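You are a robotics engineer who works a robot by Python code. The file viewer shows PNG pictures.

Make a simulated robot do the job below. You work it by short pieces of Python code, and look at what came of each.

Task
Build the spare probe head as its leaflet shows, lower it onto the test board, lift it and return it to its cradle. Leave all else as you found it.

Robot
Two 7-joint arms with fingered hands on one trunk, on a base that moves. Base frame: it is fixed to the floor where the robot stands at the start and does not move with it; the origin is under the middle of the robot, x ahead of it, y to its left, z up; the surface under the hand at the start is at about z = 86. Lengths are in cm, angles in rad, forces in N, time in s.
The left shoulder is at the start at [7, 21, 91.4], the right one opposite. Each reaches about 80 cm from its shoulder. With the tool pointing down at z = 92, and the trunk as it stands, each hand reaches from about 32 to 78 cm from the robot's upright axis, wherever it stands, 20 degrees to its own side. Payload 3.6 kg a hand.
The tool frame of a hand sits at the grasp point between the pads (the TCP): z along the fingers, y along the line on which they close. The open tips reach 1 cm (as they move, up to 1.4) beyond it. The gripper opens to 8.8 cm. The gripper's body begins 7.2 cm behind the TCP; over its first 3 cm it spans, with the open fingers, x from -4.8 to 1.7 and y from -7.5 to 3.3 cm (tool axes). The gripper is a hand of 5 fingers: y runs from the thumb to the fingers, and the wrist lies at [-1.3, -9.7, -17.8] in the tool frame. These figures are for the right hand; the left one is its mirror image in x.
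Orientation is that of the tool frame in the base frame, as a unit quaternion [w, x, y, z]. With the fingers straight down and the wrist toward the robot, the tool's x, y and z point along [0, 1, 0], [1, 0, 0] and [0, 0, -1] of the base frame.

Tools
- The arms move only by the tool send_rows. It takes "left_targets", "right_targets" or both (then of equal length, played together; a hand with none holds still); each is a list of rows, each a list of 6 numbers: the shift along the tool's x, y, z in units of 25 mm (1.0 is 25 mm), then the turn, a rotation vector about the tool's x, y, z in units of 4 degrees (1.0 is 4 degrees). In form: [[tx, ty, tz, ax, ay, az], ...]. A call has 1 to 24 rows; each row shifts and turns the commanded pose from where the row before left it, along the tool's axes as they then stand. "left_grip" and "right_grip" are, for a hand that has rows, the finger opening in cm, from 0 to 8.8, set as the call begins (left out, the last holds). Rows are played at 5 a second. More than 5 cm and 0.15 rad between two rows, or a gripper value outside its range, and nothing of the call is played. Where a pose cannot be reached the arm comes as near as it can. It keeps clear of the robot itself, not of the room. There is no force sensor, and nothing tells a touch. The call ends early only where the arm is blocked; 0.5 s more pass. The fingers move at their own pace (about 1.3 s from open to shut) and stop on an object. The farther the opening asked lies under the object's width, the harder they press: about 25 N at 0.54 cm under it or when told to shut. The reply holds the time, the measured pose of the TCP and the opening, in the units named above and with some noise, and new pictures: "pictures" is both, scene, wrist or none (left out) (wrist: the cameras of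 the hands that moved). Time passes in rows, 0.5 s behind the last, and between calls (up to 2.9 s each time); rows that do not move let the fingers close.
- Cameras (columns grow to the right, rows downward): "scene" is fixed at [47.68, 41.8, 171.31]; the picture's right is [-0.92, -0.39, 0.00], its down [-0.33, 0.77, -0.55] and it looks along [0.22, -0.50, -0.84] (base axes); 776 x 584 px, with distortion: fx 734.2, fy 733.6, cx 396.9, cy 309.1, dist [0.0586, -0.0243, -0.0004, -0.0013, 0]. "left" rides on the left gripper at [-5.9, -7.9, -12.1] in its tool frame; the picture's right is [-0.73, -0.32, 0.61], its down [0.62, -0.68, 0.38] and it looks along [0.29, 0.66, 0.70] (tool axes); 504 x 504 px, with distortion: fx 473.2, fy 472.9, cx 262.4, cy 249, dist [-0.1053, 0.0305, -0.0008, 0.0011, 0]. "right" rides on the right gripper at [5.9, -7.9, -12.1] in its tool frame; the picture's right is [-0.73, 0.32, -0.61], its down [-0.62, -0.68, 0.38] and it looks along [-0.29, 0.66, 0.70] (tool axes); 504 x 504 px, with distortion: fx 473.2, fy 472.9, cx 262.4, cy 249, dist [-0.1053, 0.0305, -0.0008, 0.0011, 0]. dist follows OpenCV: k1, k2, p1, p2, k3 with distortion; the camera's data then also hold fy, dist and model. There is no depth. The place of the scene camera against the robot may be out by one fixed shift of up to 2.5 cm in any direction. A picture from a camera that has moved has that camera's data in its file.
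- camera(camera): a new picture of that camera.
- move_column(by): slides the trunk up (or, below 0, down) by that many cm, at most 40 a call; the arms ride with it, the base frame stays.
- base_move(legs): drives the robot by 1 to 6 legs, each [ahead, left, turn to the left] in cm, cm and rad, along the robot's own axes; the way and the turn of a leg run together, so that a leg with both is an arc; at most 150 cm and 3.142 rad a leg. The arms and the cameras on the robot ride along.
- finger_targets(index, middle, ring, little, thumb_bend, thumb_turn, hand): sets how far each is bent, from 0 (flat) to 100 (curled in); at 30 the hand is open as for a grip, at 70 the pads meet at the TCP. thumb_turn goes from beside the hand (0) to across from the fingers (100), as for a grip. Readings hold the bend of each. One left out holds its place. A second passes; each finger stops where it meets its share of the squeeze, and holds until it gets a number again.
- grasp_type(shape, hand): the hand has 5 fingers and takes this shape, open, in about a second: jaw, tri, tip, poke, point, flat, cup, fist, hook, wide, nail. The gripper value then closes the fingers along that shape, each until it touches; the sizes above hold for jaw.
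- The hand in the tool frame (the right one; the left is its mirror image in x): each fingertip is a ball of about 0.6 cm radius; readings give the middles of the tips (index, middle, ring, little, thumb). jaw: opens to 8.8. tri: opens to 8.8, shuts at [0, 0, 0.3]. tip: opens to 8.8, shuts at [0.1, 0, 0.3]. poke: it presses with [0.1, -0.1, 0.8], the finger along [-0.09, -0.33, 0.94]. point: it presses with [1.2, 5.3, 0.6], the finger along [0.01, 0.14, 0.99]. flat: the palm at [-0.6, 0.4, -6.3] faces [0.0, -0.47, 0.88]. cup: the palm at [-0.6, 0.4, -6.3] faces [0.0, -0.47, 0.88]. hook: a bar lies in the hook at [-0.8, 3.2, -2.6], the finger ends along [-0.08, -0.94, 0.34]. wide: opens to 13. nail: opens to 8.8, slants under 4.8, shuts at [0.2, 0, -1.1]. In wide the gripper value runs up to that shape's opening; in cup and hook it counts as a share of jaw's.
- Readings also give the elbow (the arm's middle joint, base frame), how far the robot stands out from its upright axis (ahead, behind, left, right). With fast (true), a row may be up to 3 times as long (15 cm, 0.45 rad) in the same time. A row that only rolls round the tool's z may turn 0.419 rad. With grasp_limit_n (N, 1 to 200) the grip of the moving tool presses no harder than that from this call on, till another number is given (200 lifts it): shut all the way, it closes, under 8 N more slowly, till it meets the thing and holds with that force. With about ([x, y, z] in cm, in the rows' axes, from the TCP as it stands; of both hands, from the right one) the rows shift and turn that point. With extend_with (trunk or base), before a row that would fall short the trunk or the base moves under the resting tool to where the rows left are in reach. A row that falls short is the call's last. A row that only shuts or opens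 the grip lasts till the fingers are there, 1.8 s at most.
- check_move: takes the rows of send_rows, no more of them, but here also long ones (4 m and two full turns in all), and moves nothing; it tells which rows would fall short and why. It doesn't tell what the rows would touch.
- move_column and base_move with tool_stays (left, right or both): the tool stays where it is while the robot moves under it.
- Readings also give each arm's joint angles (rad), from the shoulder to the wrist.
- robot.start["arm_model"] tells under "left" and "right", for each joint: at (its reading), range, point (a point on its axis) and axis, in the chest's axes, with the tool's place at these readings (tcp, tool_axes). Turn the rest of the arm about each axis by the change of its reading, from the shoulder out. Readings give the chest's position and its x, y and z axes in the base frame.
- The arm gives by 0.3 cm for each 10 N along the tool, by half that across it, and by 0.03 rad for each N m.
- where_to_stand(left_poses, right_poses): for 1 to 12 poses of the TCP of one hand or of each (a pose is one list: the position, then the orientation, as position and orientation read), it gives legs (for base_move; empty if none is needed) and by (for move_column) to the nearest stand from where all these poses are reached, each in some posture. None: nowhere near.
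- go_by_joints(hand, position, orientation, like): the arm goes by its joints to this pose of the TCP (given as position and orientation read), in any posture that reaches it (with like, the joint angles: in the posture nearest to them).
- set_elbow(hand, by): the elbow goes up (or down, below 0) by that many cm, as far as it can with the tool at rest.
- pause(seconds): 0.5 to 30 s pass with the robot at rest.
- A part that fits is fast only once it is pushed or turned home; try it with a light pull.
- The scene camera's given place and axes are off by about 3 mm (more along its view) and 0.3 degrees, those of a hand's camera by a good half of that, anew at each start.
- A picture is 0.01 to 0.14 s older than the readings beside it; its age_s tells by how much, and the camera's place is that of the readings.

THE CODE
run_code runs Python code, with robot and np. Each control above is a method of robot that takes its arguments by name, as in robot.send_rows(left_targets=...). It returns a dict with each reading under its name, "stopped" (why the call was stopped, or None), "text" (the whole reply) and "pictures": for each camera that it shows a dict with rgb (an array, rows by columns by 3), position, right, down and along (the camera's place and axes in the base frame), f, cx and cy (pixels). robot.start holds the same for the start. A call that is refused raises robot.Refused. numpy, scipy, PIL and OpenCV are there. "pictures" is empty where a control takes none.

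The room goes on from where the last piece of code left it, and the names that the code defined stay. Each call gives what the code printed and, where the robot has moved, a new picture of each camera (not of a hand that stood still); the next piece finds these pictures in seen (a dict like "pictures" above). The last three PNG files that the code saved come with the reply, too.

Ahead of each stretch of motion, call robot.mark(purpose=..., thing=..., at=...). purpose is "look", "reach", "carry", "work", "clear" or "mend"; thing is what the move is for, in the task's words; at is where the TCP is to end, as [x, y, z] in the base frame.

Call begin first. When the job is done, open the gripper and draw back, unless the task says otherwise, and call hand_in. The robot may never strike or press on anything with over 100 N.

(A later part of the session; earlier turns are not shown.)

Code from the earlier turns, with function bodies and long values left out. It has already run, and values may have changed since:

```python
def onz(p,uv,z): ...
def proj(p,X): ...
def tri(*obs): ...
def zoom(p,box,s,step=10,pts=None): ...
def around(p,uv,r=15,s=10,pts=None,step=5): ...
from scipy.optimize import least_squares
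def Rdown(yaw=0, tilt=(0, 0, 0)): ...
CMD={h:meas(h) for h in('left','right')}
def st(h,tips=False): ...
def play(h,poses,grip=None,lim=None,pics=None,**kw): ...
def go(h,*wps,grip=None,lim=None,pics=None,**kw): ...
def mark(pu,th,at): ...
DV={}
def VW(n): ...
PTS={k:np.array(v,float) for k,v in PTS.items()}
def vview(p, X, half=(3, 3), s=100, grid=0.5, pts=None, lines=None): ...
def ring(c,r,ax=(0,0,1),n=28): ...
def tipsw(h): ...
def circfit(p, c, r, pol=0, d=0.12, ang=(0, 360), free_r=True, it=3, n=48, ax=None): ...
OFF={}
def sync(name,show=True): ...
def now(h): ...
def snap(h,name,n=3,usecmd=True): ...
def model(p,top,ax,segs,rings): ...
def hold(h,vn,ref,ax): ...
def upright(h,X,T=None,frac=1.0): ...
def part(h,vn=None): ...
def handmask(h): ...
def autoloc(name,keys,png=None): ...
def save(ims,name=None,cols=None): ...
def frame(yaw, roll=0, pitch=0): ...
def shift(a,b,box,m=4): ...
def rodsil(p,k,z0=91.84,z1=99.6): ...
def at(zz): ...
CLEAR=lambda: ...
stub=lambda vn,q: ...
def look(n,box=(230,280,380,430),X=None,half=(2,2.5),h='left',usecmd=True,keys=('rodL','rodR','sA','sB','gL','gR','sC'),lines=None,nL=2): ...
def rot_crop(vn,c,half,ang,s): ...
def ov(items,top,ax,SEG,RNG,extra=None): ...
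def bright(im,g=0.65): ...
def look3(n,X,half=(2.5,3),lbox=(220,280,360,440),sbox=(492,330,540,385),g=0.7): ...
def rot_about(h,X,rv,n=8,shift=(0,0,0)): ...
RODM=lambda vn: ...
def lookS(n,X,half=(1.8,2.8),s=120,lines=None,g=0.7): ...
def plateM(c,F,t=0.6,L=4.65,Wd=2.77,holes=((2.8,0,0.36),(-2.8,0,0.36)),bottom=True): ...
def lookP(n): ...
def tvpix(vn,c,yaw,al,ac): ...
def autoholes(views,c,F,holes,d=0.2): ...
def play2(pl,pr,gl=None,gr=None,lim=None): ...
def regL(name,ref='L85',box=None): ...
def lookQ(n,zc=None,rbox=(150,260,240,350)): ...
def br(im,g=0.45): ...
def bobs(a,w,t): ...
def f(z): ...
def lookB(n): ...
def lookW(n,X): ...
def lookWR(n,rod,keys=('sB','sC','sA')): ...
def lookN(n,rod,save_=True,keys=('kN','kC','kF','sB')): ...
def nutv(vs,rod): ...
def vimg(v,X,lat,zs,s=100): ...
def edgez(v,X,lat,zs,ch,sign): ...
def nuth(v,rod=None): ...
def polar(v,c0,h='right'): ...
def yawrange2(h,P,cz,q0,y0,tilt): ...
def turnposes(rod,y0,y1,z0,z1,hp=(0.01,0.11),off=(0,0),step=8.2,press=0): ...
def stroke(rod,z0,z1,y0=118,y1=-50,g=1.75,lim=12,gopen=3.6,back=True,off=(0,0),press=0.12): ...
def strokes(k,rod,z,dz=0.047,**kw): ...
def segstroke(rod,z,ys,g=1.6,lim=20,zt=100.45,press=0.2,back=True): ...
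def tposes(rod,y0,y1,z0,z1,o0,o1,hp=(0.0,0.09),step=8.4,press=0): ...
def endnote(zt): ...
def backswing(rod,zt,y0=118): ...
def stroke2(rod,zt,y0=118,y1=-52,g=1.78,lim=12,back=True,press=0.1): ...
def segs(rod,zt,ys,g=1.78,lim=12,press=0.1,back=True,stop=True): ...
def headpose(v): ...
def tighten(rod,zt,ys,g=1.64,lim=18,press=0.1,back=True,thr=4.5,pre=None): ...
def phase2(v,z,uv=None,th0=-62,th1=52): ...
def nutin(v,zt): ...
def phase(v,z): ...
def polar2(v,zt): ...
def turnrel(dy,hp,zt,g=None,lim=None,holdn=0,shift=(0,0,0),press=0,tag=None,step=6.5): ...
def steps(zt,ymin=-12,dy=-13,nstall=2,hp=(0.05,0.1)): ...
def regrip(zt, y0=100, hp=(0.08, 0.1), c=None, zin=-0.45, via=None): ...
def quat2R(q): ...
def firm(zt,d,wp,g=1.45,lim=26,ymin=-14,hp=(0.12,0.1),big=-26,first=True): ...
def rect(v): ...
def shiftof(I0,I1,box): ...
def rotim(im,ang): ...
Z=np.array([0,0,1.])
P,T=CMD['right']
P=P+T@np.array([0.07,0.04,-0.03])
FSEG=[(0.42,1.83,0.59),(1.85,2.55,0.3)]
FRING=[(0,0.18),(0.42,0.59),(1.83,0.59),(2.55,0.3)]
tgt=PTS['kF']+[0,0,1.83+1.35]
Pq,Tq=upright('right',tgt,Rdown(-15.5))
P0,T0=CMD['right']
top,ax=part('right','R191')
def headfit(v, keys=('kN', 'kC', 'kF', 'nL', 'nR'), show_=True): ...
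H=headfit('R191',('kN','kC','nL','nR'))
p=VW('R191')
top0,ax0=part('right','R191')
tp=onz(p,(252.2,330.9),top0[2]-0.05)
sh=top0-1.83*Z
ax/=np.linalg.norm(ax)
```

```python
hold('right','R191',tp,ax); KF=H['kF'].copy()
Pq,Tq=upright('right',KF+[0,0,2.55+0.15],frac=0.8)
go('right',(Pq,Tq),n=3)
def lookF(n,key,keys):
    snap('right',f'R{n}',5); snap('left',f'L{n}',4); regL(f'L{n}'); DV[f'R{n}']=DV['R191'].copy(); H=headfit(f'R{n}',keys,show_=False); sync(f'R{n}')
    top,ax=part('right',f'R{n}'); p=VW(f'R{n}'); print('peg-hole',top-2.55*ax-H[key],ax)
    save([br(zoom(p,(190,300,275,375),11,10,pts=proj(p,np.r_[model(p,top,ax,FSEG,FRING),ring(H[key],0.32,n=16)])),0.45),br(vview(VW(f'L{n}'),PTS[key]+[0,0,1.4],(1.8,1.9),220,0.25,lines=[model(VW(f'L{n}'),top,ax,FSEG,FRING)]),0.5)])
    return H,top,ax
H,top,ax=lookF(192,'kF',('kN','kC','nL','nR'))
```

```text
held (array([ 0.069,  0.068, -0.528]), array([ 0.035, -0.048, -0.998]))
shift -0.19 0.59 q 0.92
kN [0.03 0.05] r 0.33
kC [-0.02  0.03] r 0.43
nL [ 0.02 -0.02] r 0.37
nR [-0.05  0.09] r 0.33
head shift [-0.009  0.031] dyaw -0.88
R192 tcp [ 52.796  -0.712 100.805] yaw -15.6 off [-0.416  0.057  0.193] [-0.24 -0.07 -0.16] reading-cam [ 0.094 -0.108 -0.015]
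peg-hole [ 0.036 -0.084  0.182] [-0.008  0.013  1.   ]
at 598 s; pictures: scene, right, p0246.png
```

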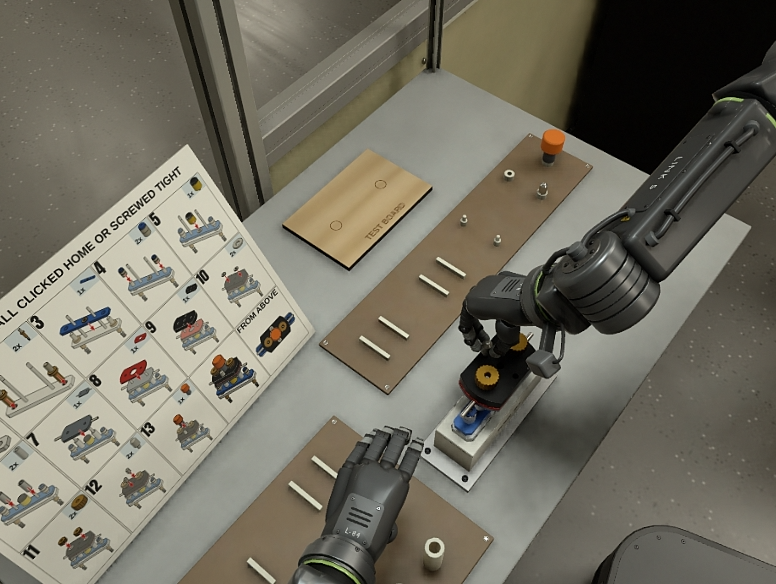

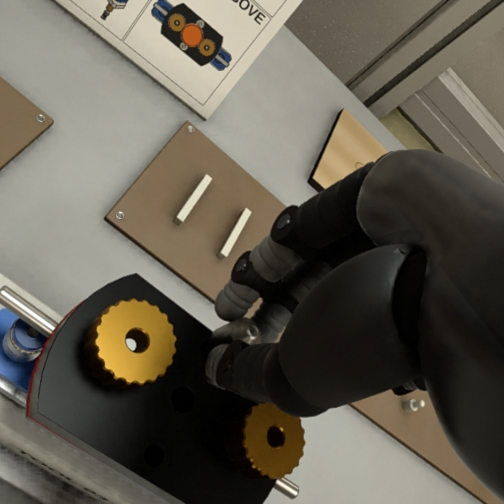

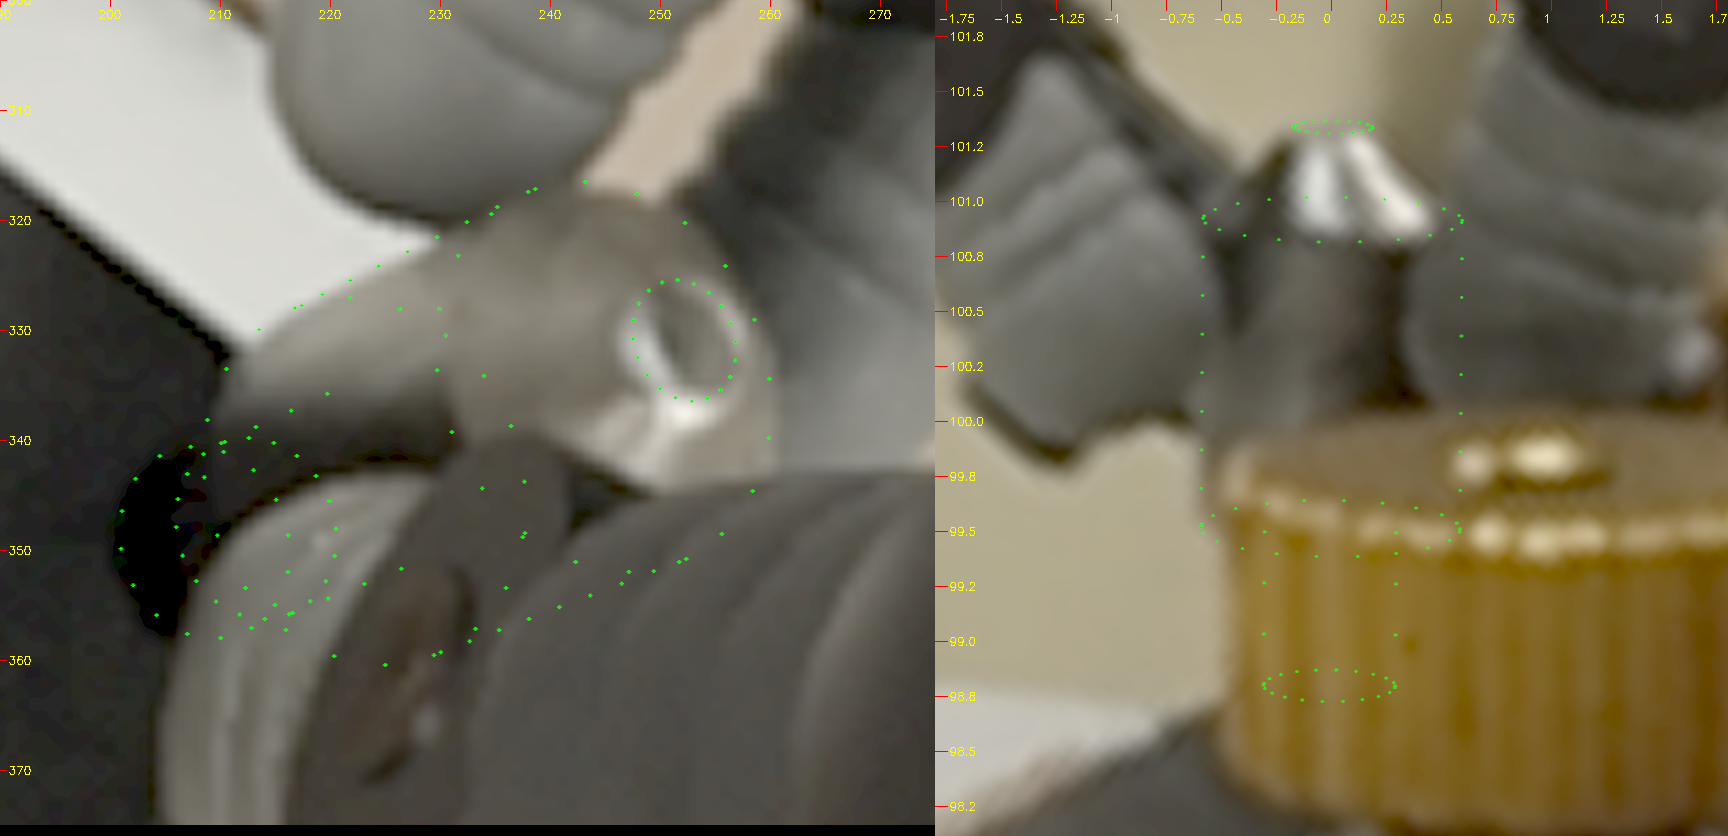

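```python
P,T=CMD['right']; d=np.array([-0.03,0.075,0])
play('right',[(P+d*1.0+[0,0,-0.05],T),(P+d+[0,0,-0.2],T),(P+d+[0,0,-0.4],T),(P+d+[0,0,-0.6],T),(P+d+[0,0,-0.75],T)])
H,top,ax=lookF(193,'kF',('kN','kC','nL','nR')); st('right',True)
```

```text
shift 0.21 0.47 q 0.91
kN [-0.02  0.12] r 0.32
kC [-0.08  0.1 ] r 0.42
nL [-0.05  0.03] r 0.37
nR [-0.11  0.18] r 0.33
head shift [-0.068  0.101] dyaw -0.87
R193 tcp [ 52.794  -0.596 100.032] yaw -15.7 off [-0.388  0.098  0.17 ] [-0.19 -0.07 -0.2 ] reading-cam [ 0.096 -0.184  0.048]
peg-hole [ 0.093 -0.037 -0.591] [-0.009  0.012  1.   ]
right t 599.4 p [ 52.89  -0.78 100.08] yaw -15.5 err [-0.292 -0.086  0.218] rot [-0.29 -0.07 -0.03] w 0.57 q [2.279, 0.227, -2.072, 1.721, 1.597, -1.218, 1.702] cz 107.37
  tips [[0.84, 0.89, 0.3], [-0.7, 0.79, 0.32], [-2.02, -0.57, -4.78], [-3.07, -0.68, -5.19], [-0.03, -1.06, 0.27]] bend [68.0, 68.0, 96.0, 97.0, 68.0, 100.0]
at 599 s; pictures: scene, right, p0247.png
```

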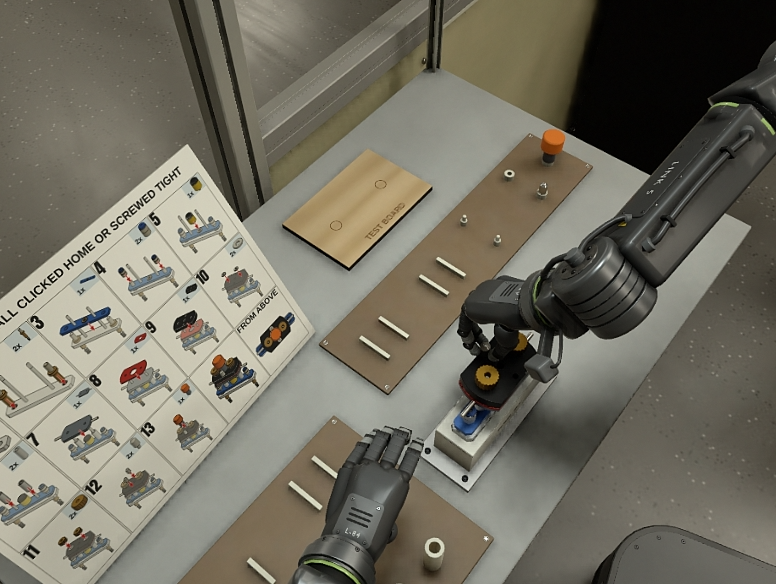

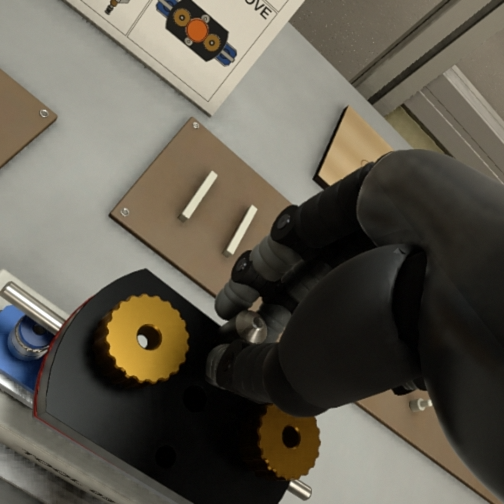

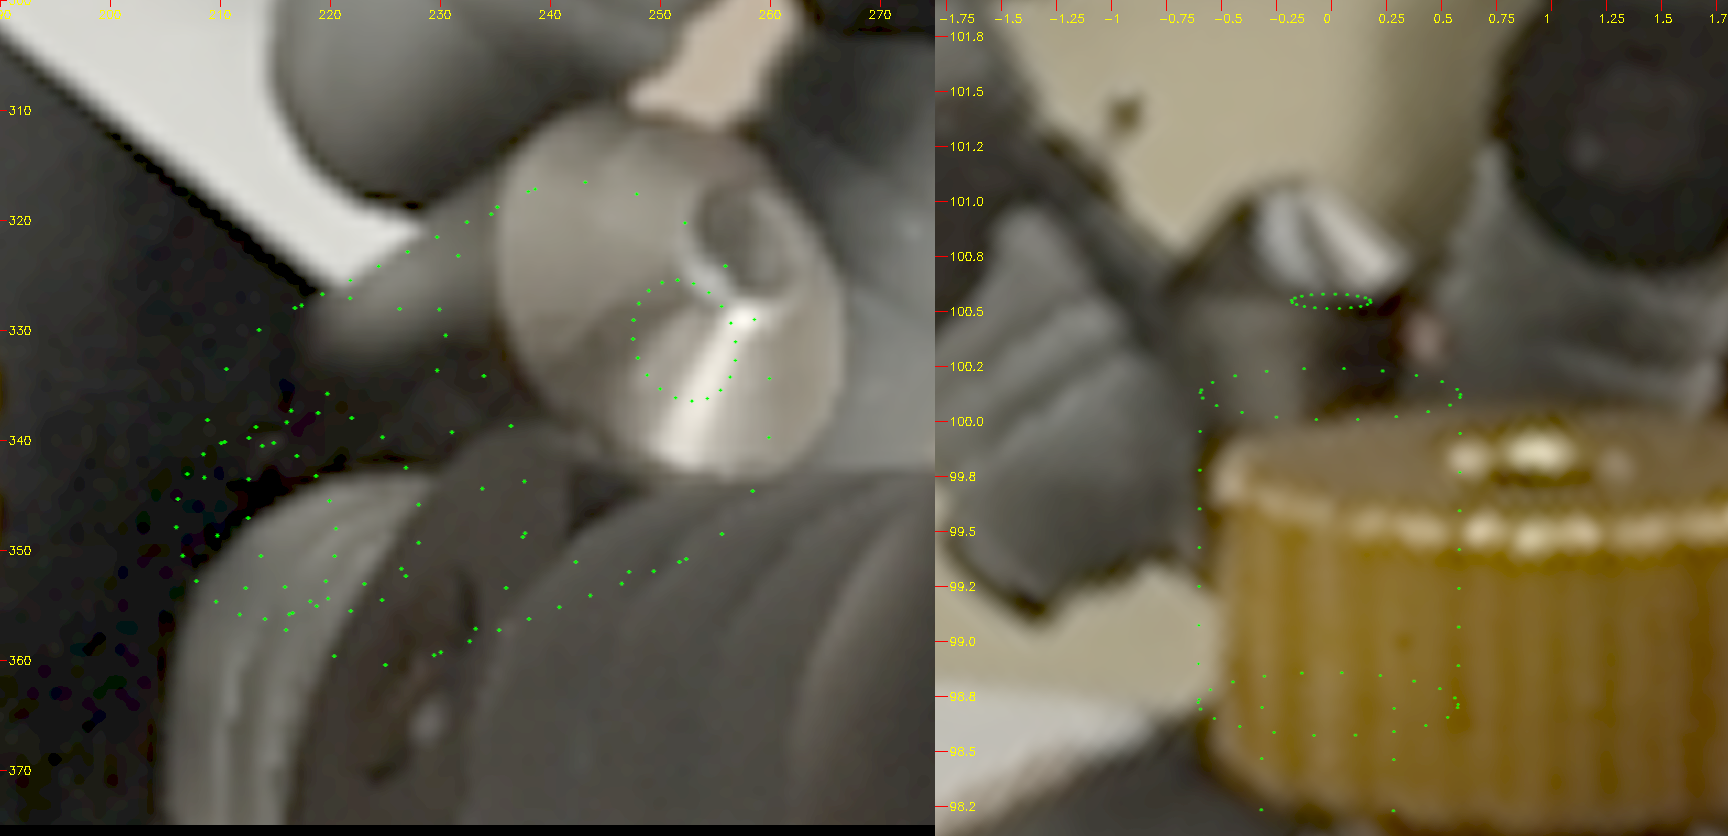

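```python
def vpx(v,X,lat,z):
    p=VW(v); d=np.array(X)-p['position']; d[2]=0; d/=np.linalg.norm(d); e=np.array([d[1],-d[0],0]); Q=np.r_[X[:2],z]+lat*e; return proj(p,Q)
snap('right','R193b',12); DV['R193b']=DV['R193'].copy(); snap('left','L193b',8); regL('L193b'); H=headfit('R193b',('kN','kC','nL','nR'),show_=False)
tp,res=tri((VW('R193b'),(257.5,321.7)),(VW('L193b'),vpx('L193b',PTS['kF'],-0.2,101.07))); print(tp,res,'rel hole',tp-H['kF'])
ax=tp-(H['kF']+[0,0,-0.08]); ax/=np.linalg.norm(ax); print(ax)
p=VW('R193b')
save([br(zoom(p,(195,295,275,365),12,10,pts=proj(p,np.r_[model(p,tp,ax,FSEG,FRING),ring(H['kF'],0.32,n=16)])),0.4),br(zoom(p,(195,295,275,365),12,10),0.33)])
save([br(vview(VW('L193b'),PTS['kF']+[0,0,1.4],(1.8,1.9),220,0.25,lines=[model(VW('L193b'),tp,ax,FSEG,FRING)]),0.5)])
```

```text
shift 0.22 0.47 q 0.91
kN [-0.03  0.12] r 0.32
kC [-0.08  0.1 ] r 0.42
nL [-0.05  0.03] r 0.37
nR [-0.11  0.18] r 0.33
head shift [-0.068  0.101] dyaw -0.88
[ 53.04   -0.395 101.087] [array([ 0.4, -1.1]), array([ 0.5, -0.2])] rel hole [0.218 0.164 2.487]
[0.085 0.063 0.994]
at 599 s; pictures: p0248.png, p0249.png
```

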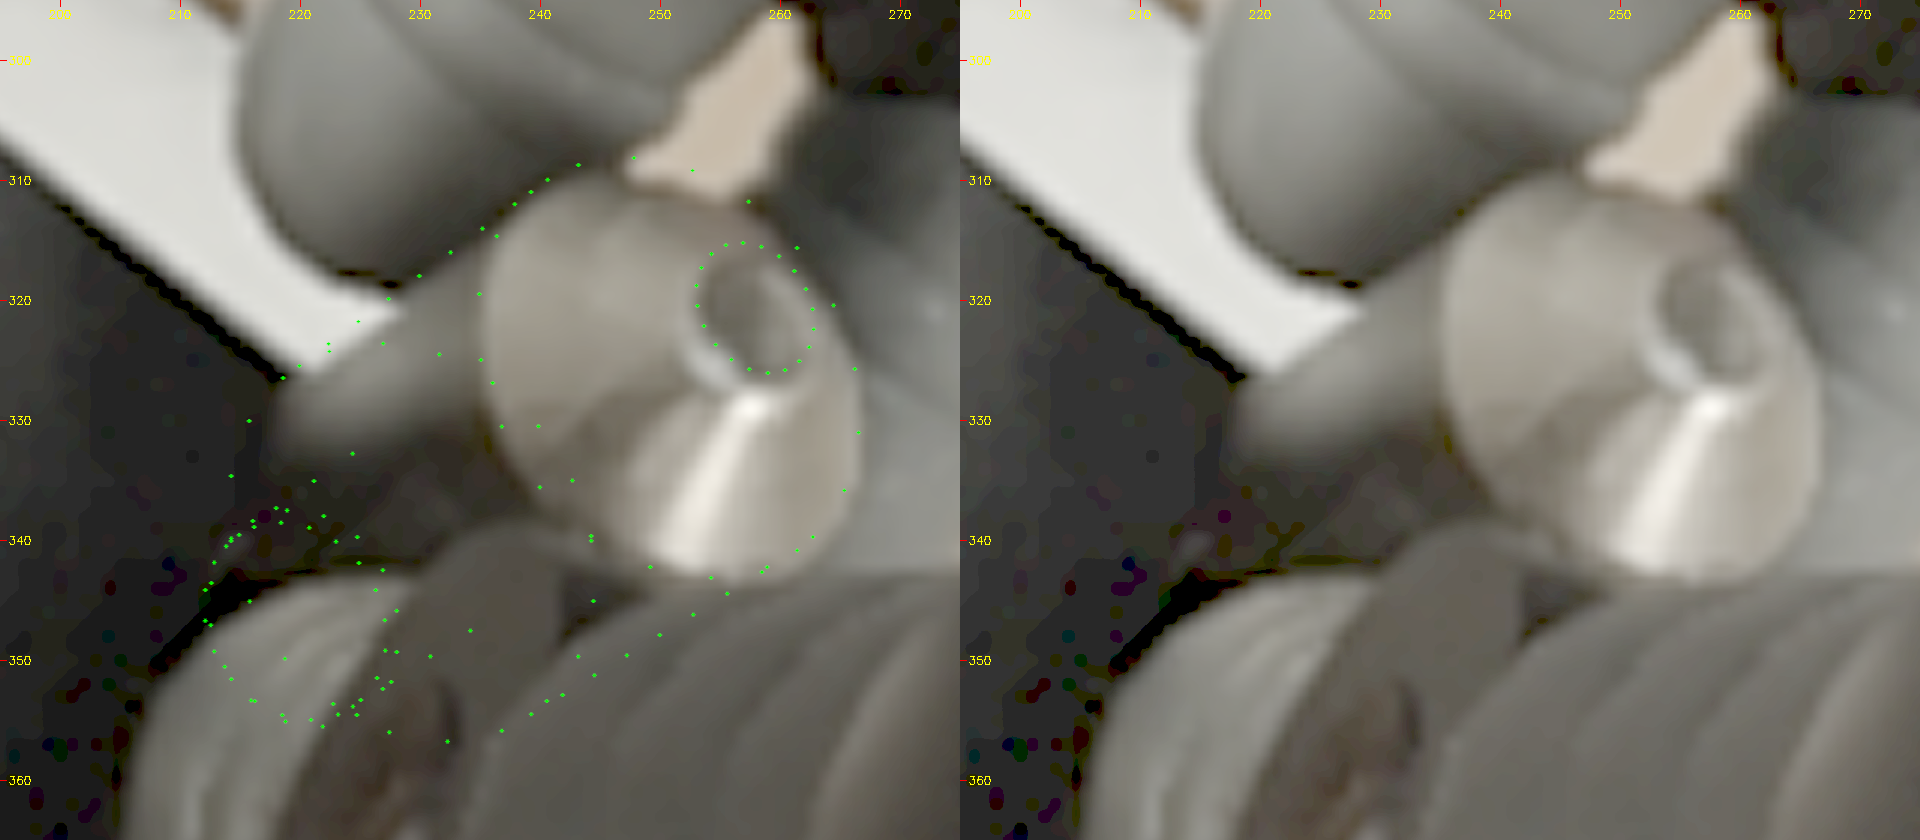

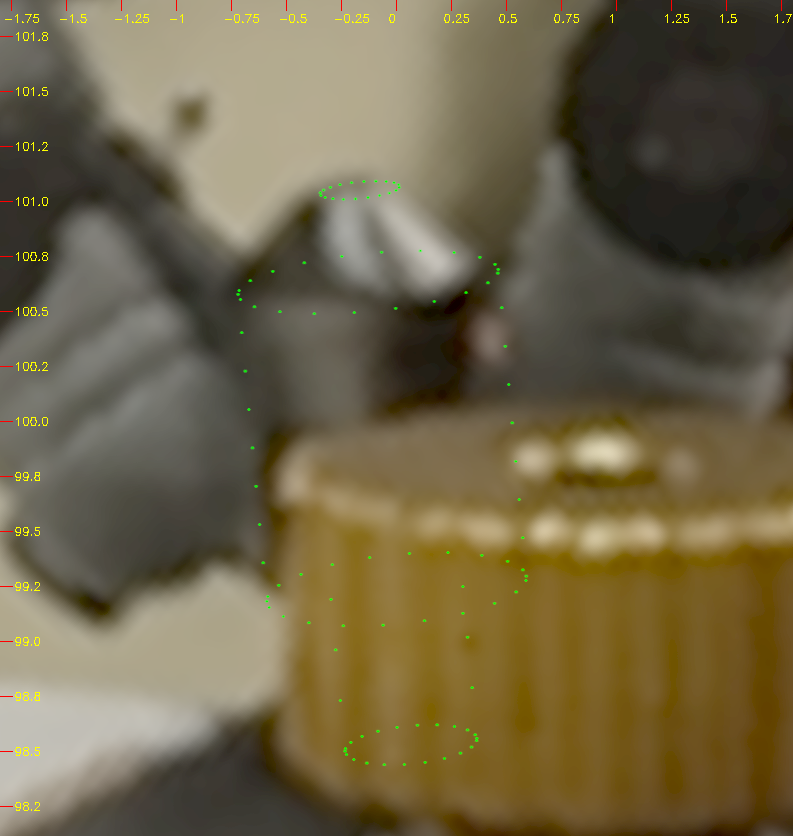

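```python
hold('right','R193b',tp,ax)
P,T=CMD['right']; d=np.array([-0.13,-0.085,0])
play('right',[(P+d*0.6,T),(P+d,T),(P+d+[0,0,-0.08],T),(P+d+[0,0,-0.2],T)])
H,top,ax=lookF(194,'kF',('kN','kC','nL','nR')); st('right',True)
```

```text
held (array([ 0.287,  0.144, -1.054]), array([ 0.11 ,  0.028, -0.993]))
shift 0.19 0.33 q 0.93
kN [0.01 0.17] r 0.32
kC [-0.05  0.16] r 0.42
nL [-0.03  0.09] r 0.37
nR [-0.05  0.2 ] r 0.37
head shift [-0.03   0.149] dyaw -0.59
R194 tcp [52.717 -0.79  99.913] yaw -15.6 off [-0.335 -0.012  0.251] [-0.21 -0.09 -0.12] reading-cam [ 0.133 -0.22   0.147]
peg-hole [-0.116 -0.252 -0.168] [0.084 0.064 0.994]
right t 600.5 p [ 52.85  -1.01 100.06] yaw -15.4 err [-0.202 -0.231  0.398] rot [-0.29 -0.07  0.06] w 0.56 q [2.281, 0.236, -2.072, 1.733, 1.593, -1.218, 1.707] cz 107.37
  tips [[0.84, 0.89, 0.3], [-0.7, 0.79, 0.32], [-2.02, -0.57, -4.78], [-3.07, -0.68, -5.19], [-0.03, -1.06, 0.27]] bend [68.0, 68.0, 96.0, 97.0, 68.0, 100.0]
at 600 s; pictures: scene, p0250.png
```

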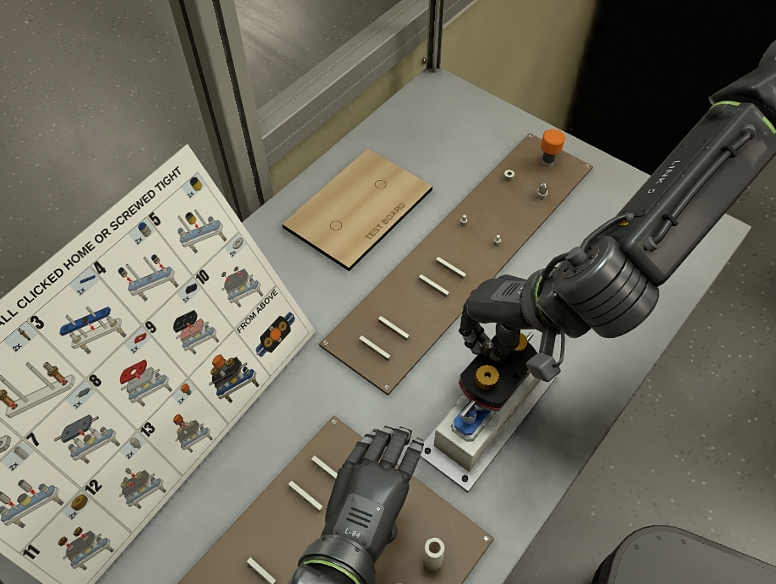

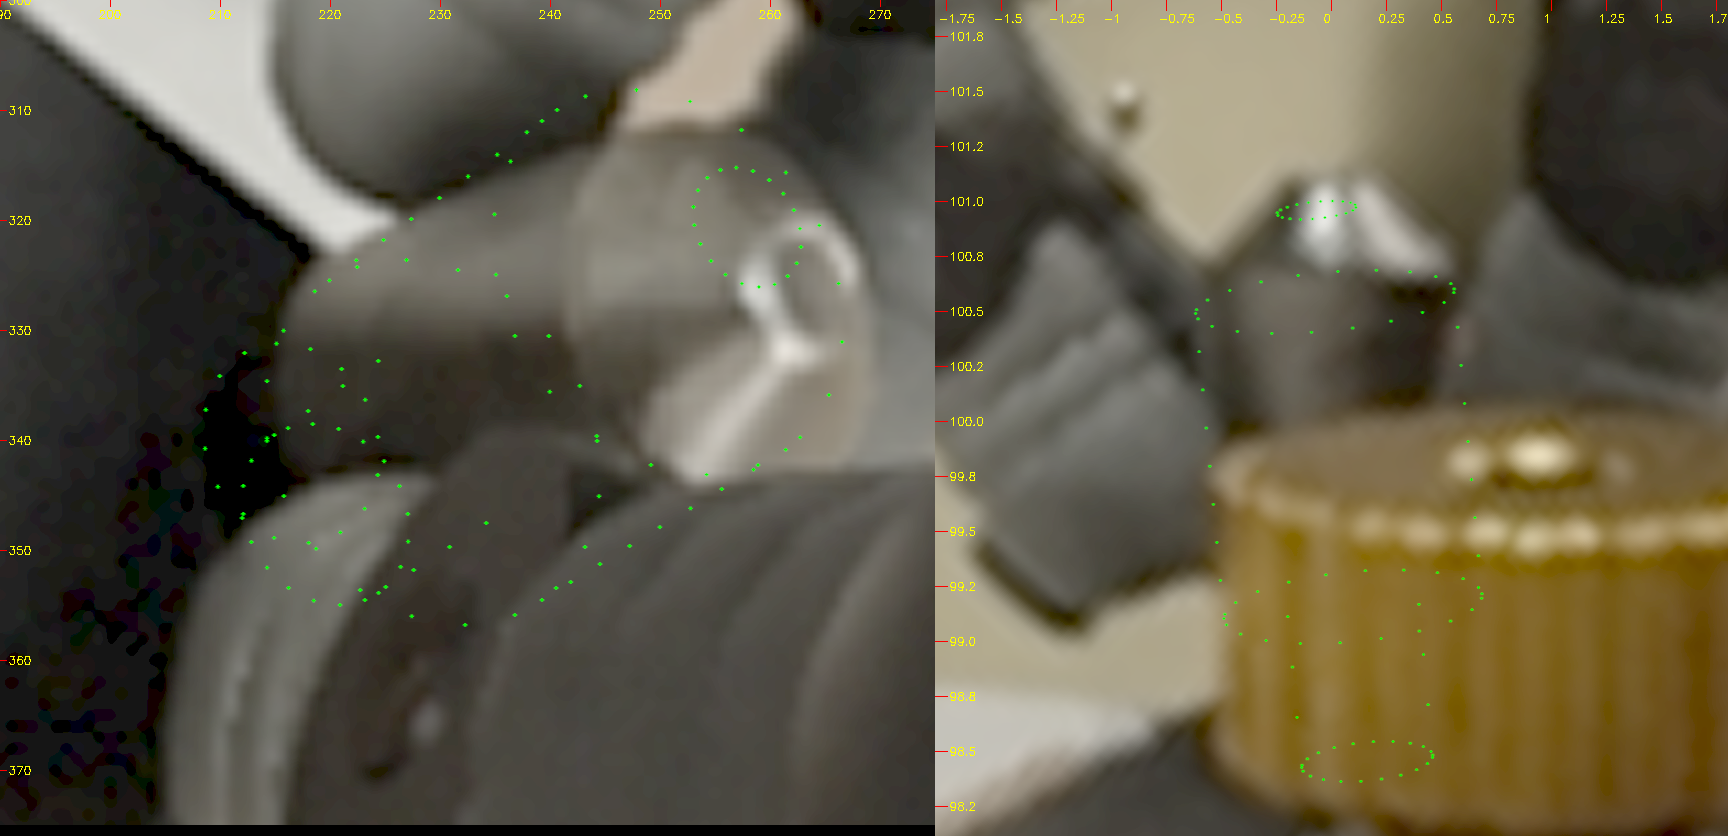

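```python
def fitF(vr,vl,tipR,latz,side,shl,cone=None,x0=None,key='kF'):
    p=VW(vr); q=VW(vl); tl=vpx(vl,PTS[key],*latz)
    def dist(Q,uv): return np.min(np.linalg.norm(proj(p,Q)-uv,axis=1))
    def f(x):
        a=np.r_[x[3:],1]; a/=np.linalg.norm(a); t=x[:3]; r=list(proj(p,t)-tipR)+list((proj(q,t)-tl)*1.0)
        ts=np.linspace(0.3,2.0,200); c=t-ts[:,None]*a; e=np.cross(a,c-p['position']); e/=np.linalg.norm(e,axis=1)[:,None]; S=np.r_[c+0.585*e,c-0.585*e]
        r+=[dist(S,np.array(u)) for u in side]; Rg=ring(t-1.83*a,0.585,a,n=400); r+=[dist(Rg,np.array(u)) for u in shl]
        Rg=ring(t-0.42*a,0.585,a,n=400); r+=[dist(Rg,np.array(u)) for u in (cone or [])]
        return np.array(r)
    s=least_squares(f,x0,diff_step=None,x_scale=0.1); a=np.r_[s.x[3:],1]; a/=np.linalg.norm(a); print('res',s.fun.round(1)); return s.x[:3],a
snap('right','R194b',12); DV['R194b']=DV['R194'].copy(); snap('left','L194b',8); regL('L194b'); H=headfit('R194b',('kN','kC','nL','nR'),show_=False)
tp,ax=fitF('R194b','L194b',(263,325.5),(-0.02,101.1),[(224,322),(232,318.3),(240,314.3)],[(217.3,324.5),(215.3,333),(216,340)],[(241.7,325),(243.5,335),(252,311.5)],np.r_[52.9,-0.75,101.1,0,0])
print(tp-H['kF'],ax,'peg end - hole',tp-2.52*ax-H['kF'])
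p=VW('R194b')
save([br(zoom(p,(195,295,275,365),12,10,pts=proj(p,np.r_[model(p,tp,ax,FSEG,FRING),ring(H['kF'],0.32,n=16)])),0.4),br(zoom(p,(195,295,275,365),12,10),0.33)])
save([br(zoom(VW(v),(192,325,232,365),15,5),0.3) for v in ['R191','R192','R193b']])
```

```text
shift 0.19 0.33 q 0.93
kN [0.01 0.18] r 0.32
kC [-0.05  0.16] r 0.42
nL [-0.03  0.09] r 0.37
nR [-0.05  0.2 ] r 0.37
head shift [-0.029  0.15 ] dyaw -0.58
res [ 1.2 -0.3  1.3 -0.1  0.5  0.2  0.5  1.2  0.2  0.6  0.6  0.2  1. ]
[ 0.005 -0.31   2.421] [ 0.013 -0.088  0.996] peg end - hole [-0.029 -0.088 -0.089]
at 600 s; pictures: p0251.png, p0252.png
```

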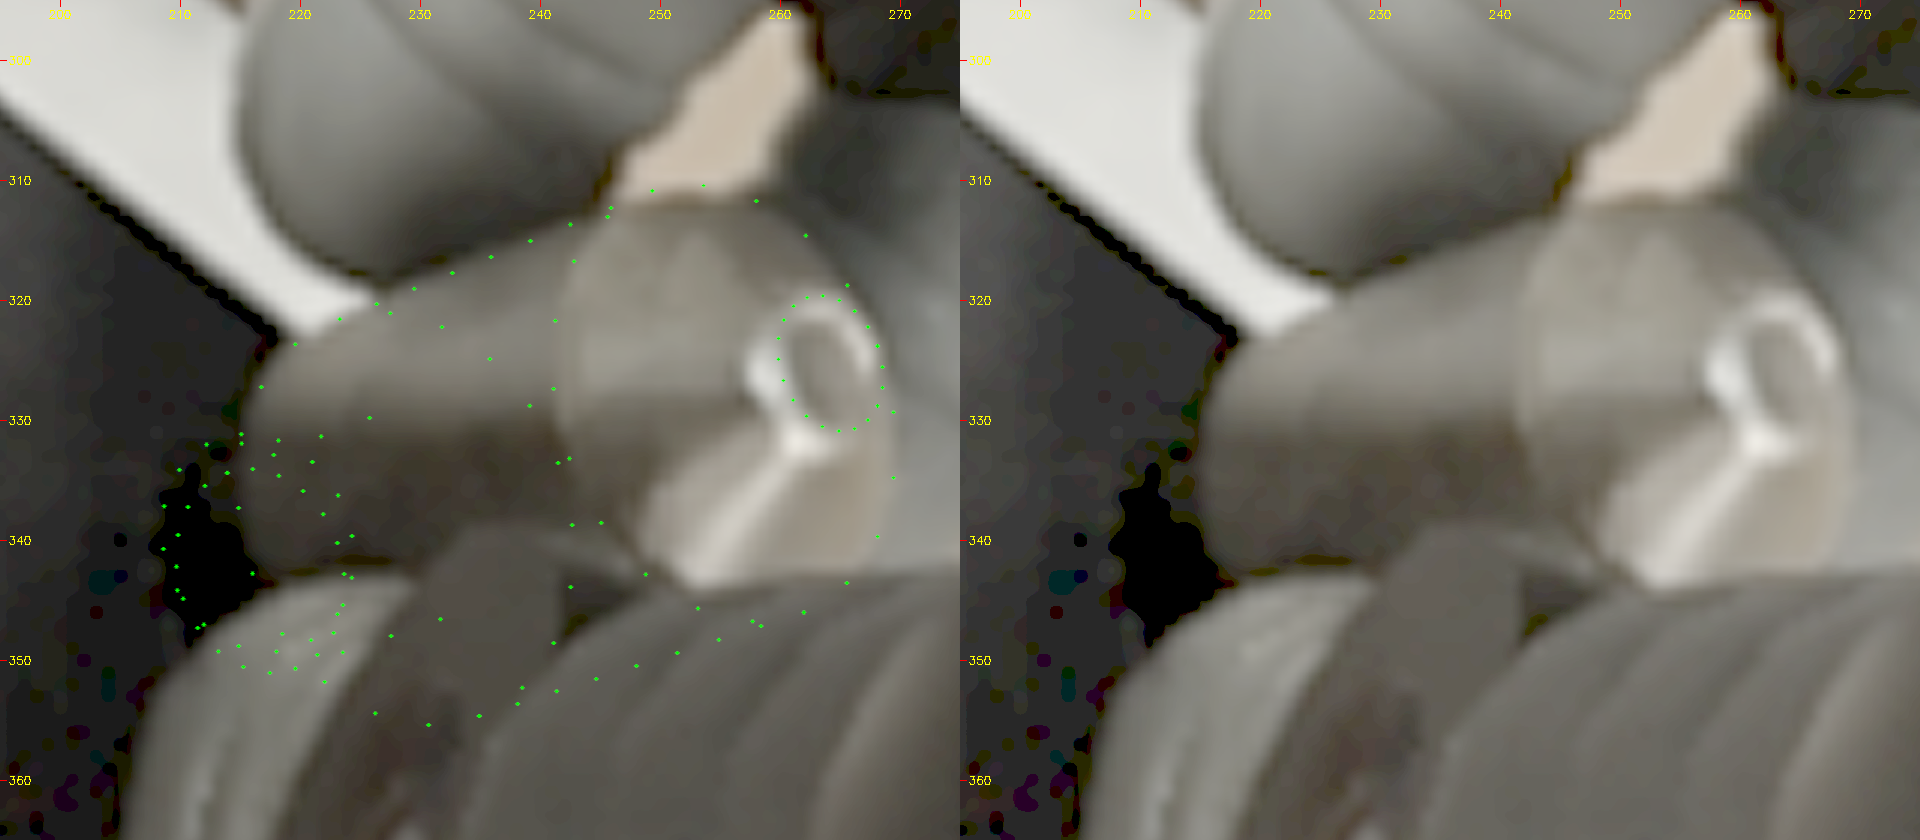

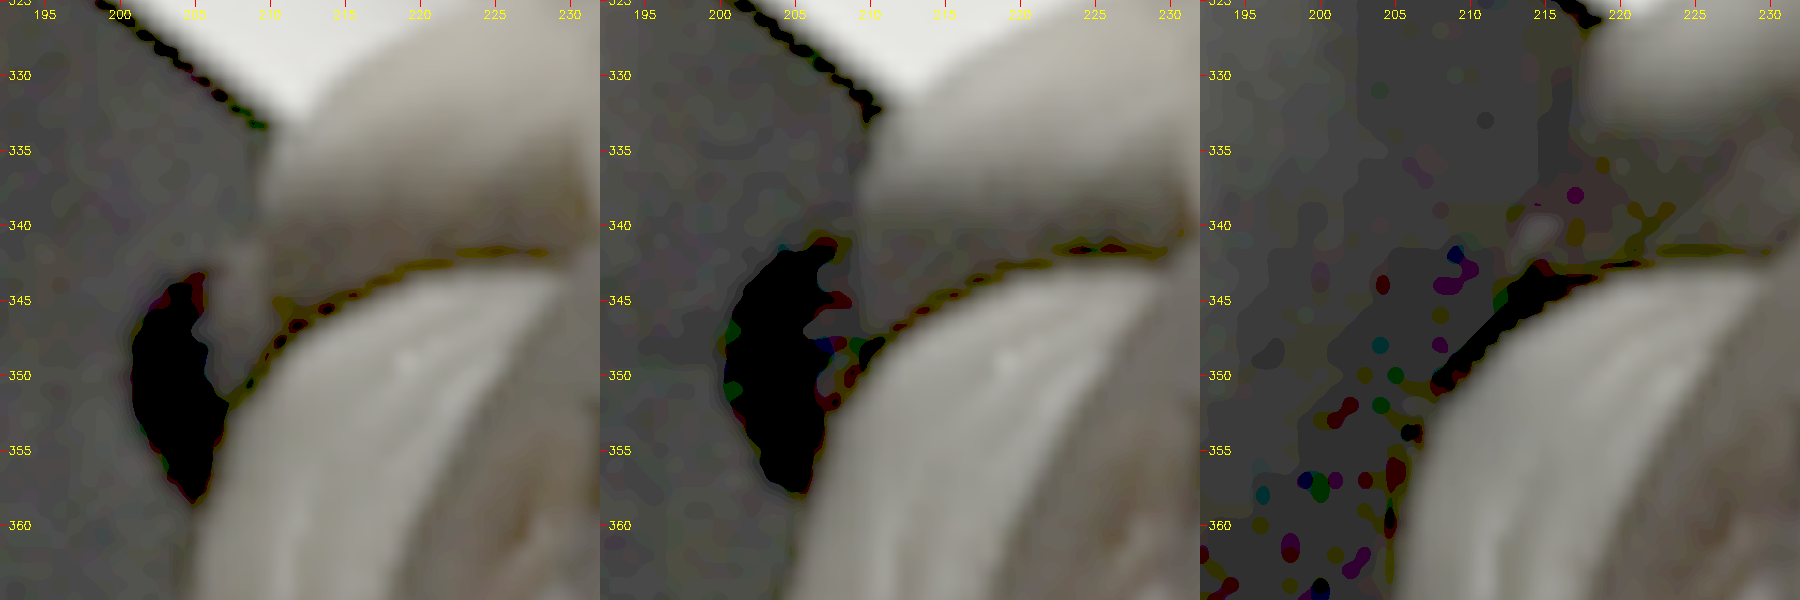

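```python
hold('right','R194b',tp,ax)
P,T=CMD['right']; d=np.array([0.03,0.12,0])
play('right',[(P,T),(P,T),(P+d*0.5+[0,0,0.2],T),(P+d+[0,0,0.42],T)],grip=0.26,lim=10)
H,top,ax=lookF(195,'kF',('kN','kC','nL','nR')); st('right',True)
```

```text
held (array([ 0.052,  0.112, -1.112]), array([-0.055,  0.   , -0.998]))
shift -0.31 0.59 q 0.92
kN [0.04 0.07] r 0.33
kC [-0.01  0.05] r 0.42
nL [ 0.02 -0.02] r 0.37
nR [-0.02  0.06] r 0.37
head shift [0.007 0.033] dyaw -0.70
R195 tcp [ 52.642  -0.634 100.324] yaw -15.7 off [-0.44   0.024  0.242] [-0.24 -0.09 -0.19] reading-cam [ 0.038 -0.186  0.136]
peg-hole [-0.138  0.191  0.292] [ 0.013 -0.088  0.996]
right t 601.7 p [ 52.68  -0.82 100.46] yaw -15.5 err [-0.402 -0.161  0.378] rot [-0.29 -0.07 -0.03] w 0.48 q [2.285, 0.23, -2.065, 1.726, 1.6, -1.227, 1.703] cz 107.37
  tips [[0.65, 0.88, 0.28], [-0.71, 0.72, 0.33], [-2.1, -0.52, -5.43], [-3.06, -0.61, -5.82], [-0.05, -0.91, 0.26]] bend [68.0, 69.0, 100.0, 100.0, 68.0, 100.0]
at 602 s; pictures: scene, right, p0253.png
```

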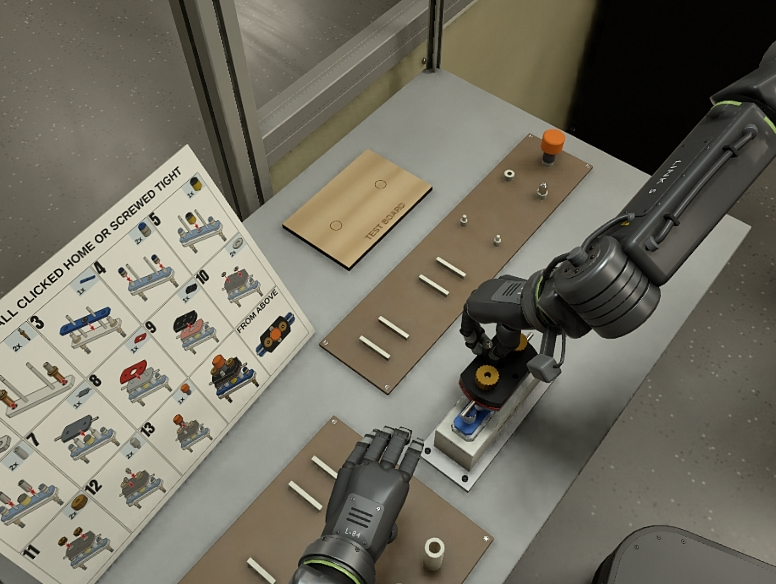

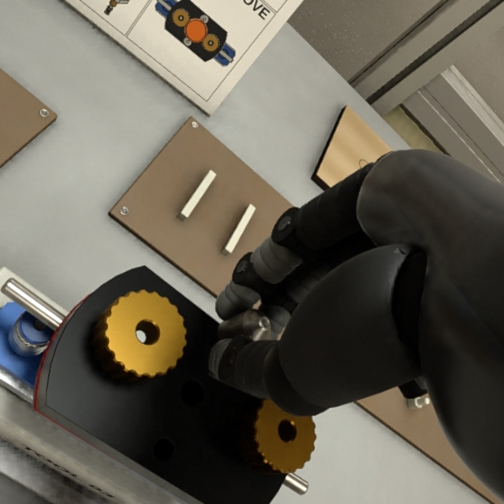

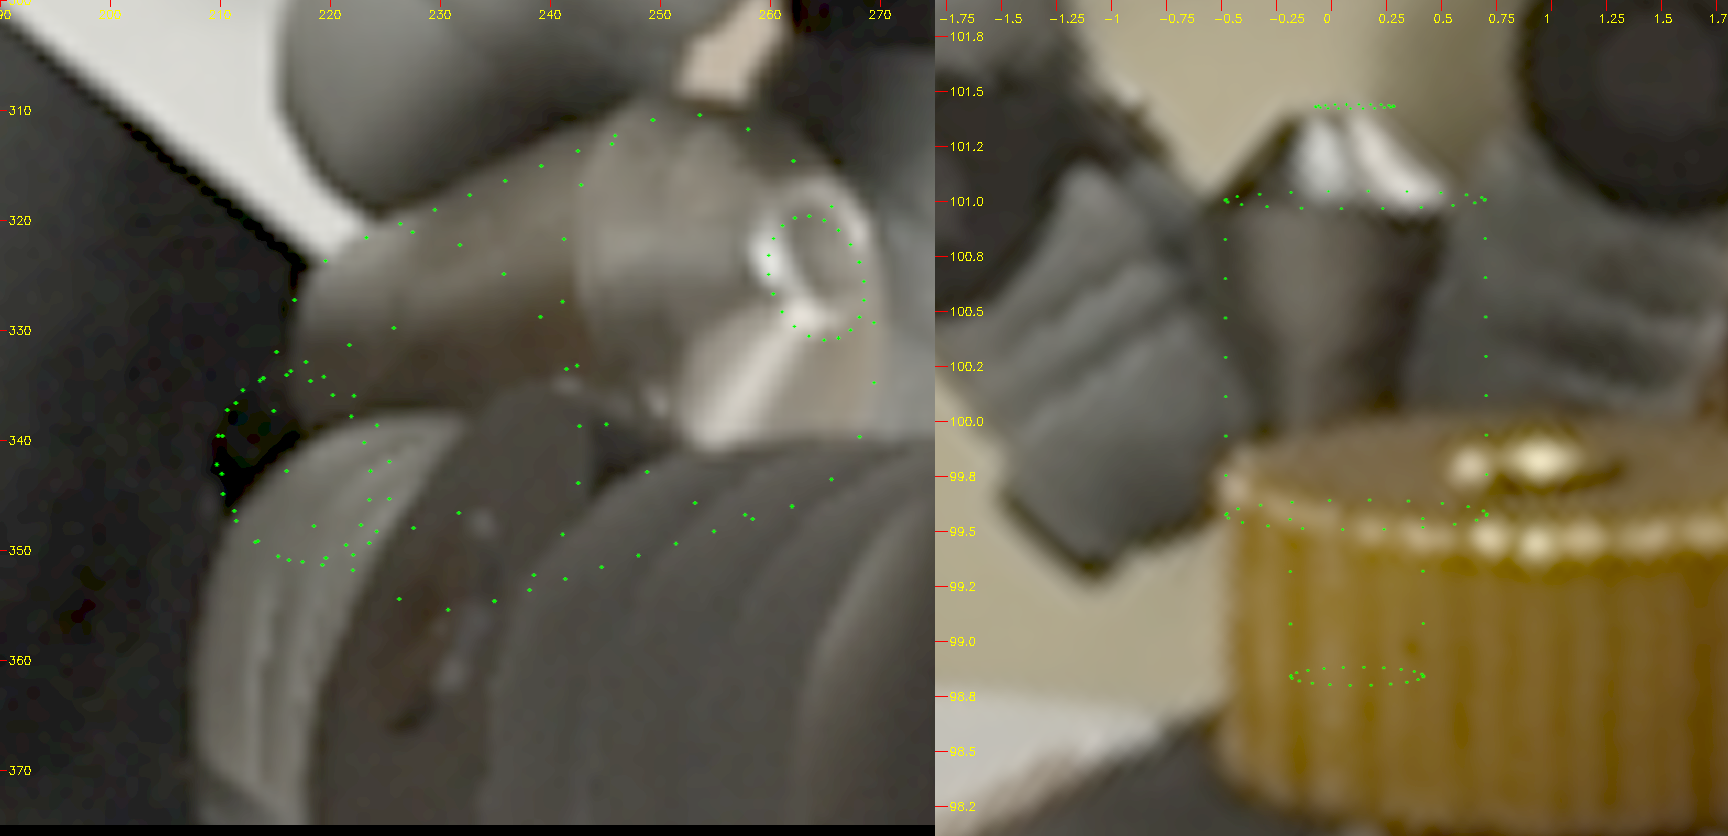

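```python
tp,ax=fitF('R195','L195',(264.3,323),(-0.03,101.39),[(225,320),(233,316),(241,312)],[(218,324.5),(216.3,332),(216.8,338)],[(242.3,322),(243.5,330),(252,309.3),(270,328)],np.r_[52.9,-0.75,101.4,0,0])
print(tp-H['kF'],ax,'peg end - hole',tp-2.52*ax-H['kF'])
p=VW('R195')
save([br(zoom(p,(195,295,275,365),12,10,pts=proj(p,np.r_[model(p,tp,ax,FSEG,FRING),ring(H['kF'],0.32,n=16)])),0.4),br(vview(VW('L195'),PTS['kF']+[0,0,1.4],(1.8,1.9),220,0.25,lines=[model(VW('L195'),tp,ax,FSEG,FRING)]),0.5)])
print(tipsw('right') if 'tipsw' in globals() else '')
```

```text
res [ 0.6 -0.2  0.4  0.   0.5  0.1  0.7  0.4  0.2  0.2  0.3  0.3  0.8  0.1]
[ 0.021 -0.092  2.757] [ 0.016 -0.084  0.996] peg end - hole [-0.02   0.12   0.247]
[[ 53.694  -0.42  100.165]
 [ 53.174  -1.685 100.086]
 [ 51.77   -2.887 105.851]
 [ 51.437  -3.801 106.22 ]
 [ 51.783  -0.616 100.232]]
at 602 s; pictures: p0254.png
```

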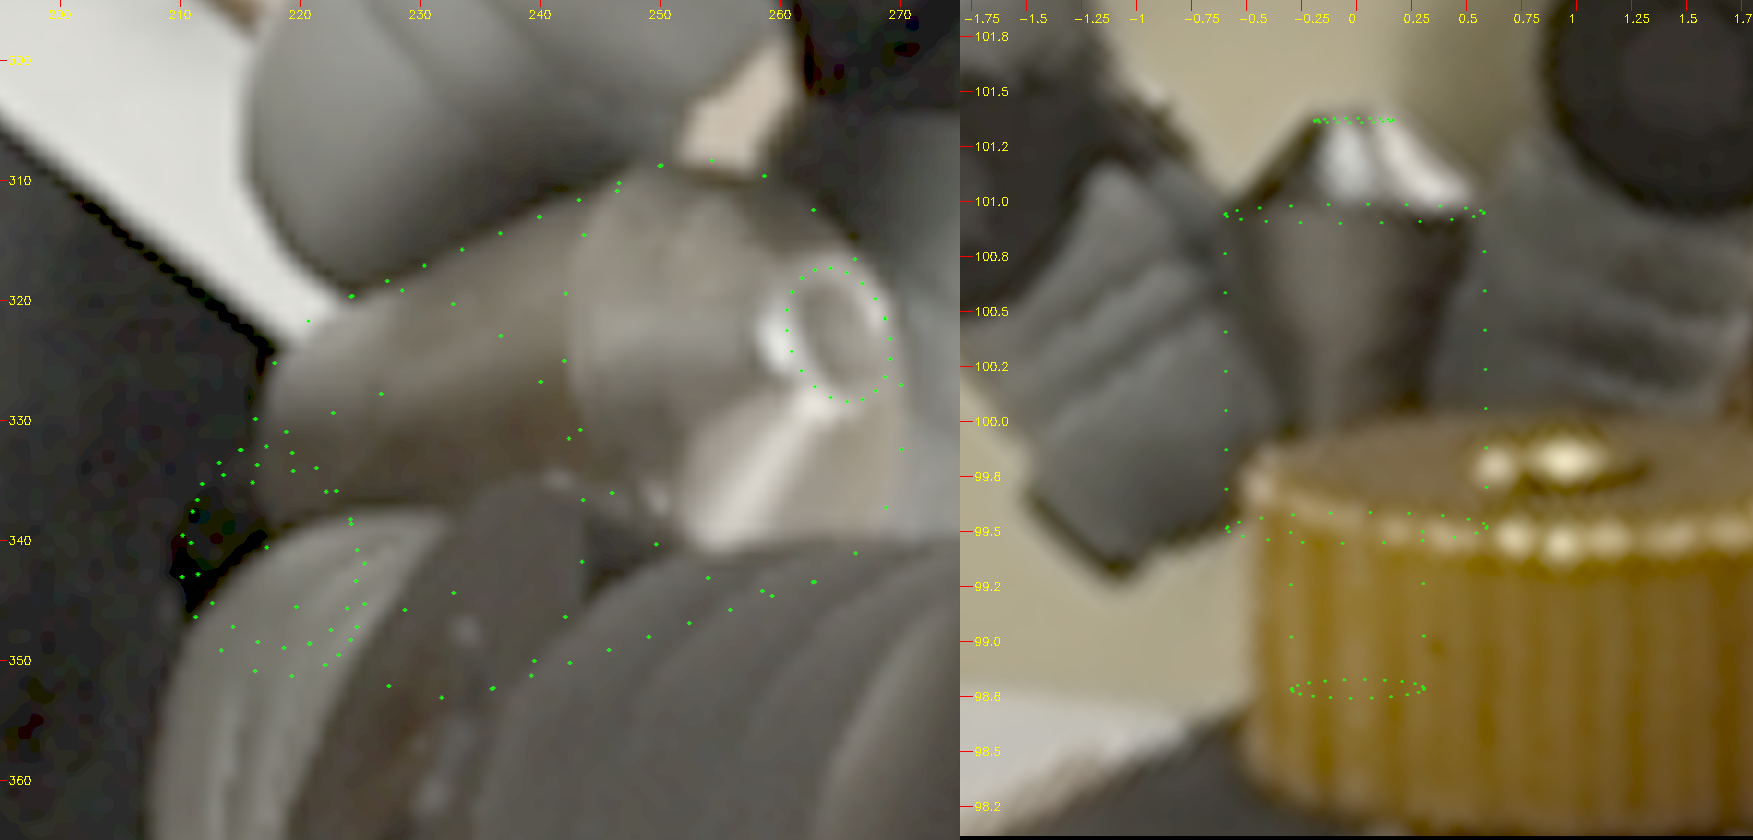

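```python
hold('right','R195',tp,ax); FSEG=[(0.42,1.83,0.585),(1.85,2.52,0.3)]; FRING=[(0,0.18),(0.42,0.585),(1.83,0.585),(2.52,0.3)]
Pq,Tq=upright('right',H['kF']+[0,0,2.52+0.1]); go('right',(Pq,Tq),n=3)
def lookF(n,key,keys):
    snap('right',f'R{n}',8); snap('left',f'L{n}',6); regL(f'L{n}'); DV[f'R{n}']=DV['R191'].copy(); H=headfit(f'R{n}',keys,show_=False); sync(f'R{n}')
    top,ax=part('right',f'R{n}'); p=VW(f'R{n}'); print('peg-hole',top-2.52*ax-H[key],ax,'top',top)
    save([br(zoom(p,(195,295,275,370),11,10,pts=proj(p,np.r_[model(p,top,ax,FSEG,FRING),ring(H[key],0.32,n=16)])),0.42),br(vview(VW(f'L{n}'),PTS[key]+[0,0,1.4],(1.8,1.9),220,0.25,lines=[model(VW(f'L{n}'),top,ax,FSEG,FRING)]),0.5)])
    return H,top,ax
H,top,ax=lookF(196,'kF',('kN','kC','nL','nR'))
```

```text
held (array([ 0.026,  0.251, -1.043]), array([-0.051,  0.002, -0.999]))
shift 0.18 0.26 q 0.93
kN [-0.01  0.1 ] r 0.32
kC [-0.07  0.09] r 0.42
nL [-0.09  0.06] r 0.34
nR [-0.08  0.12] r 0.37
head shift [-0.06   0.091] dyaw -0.22
R196 tcp [ 52.738  -0.636 100.125] yaw -15.7 off [-0.34   0.018  0.188] [-0.02 -0.06 -0.14] reading-cam [ 0.172 -0.114  0.095]
peg-hole [ 0.161 -0.075  0.046] [ 0.001 -0.004  1.   ] top [ 52.999  -0.631 101.166]
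at 603 s; pictures: scene, right, p0255.png
```

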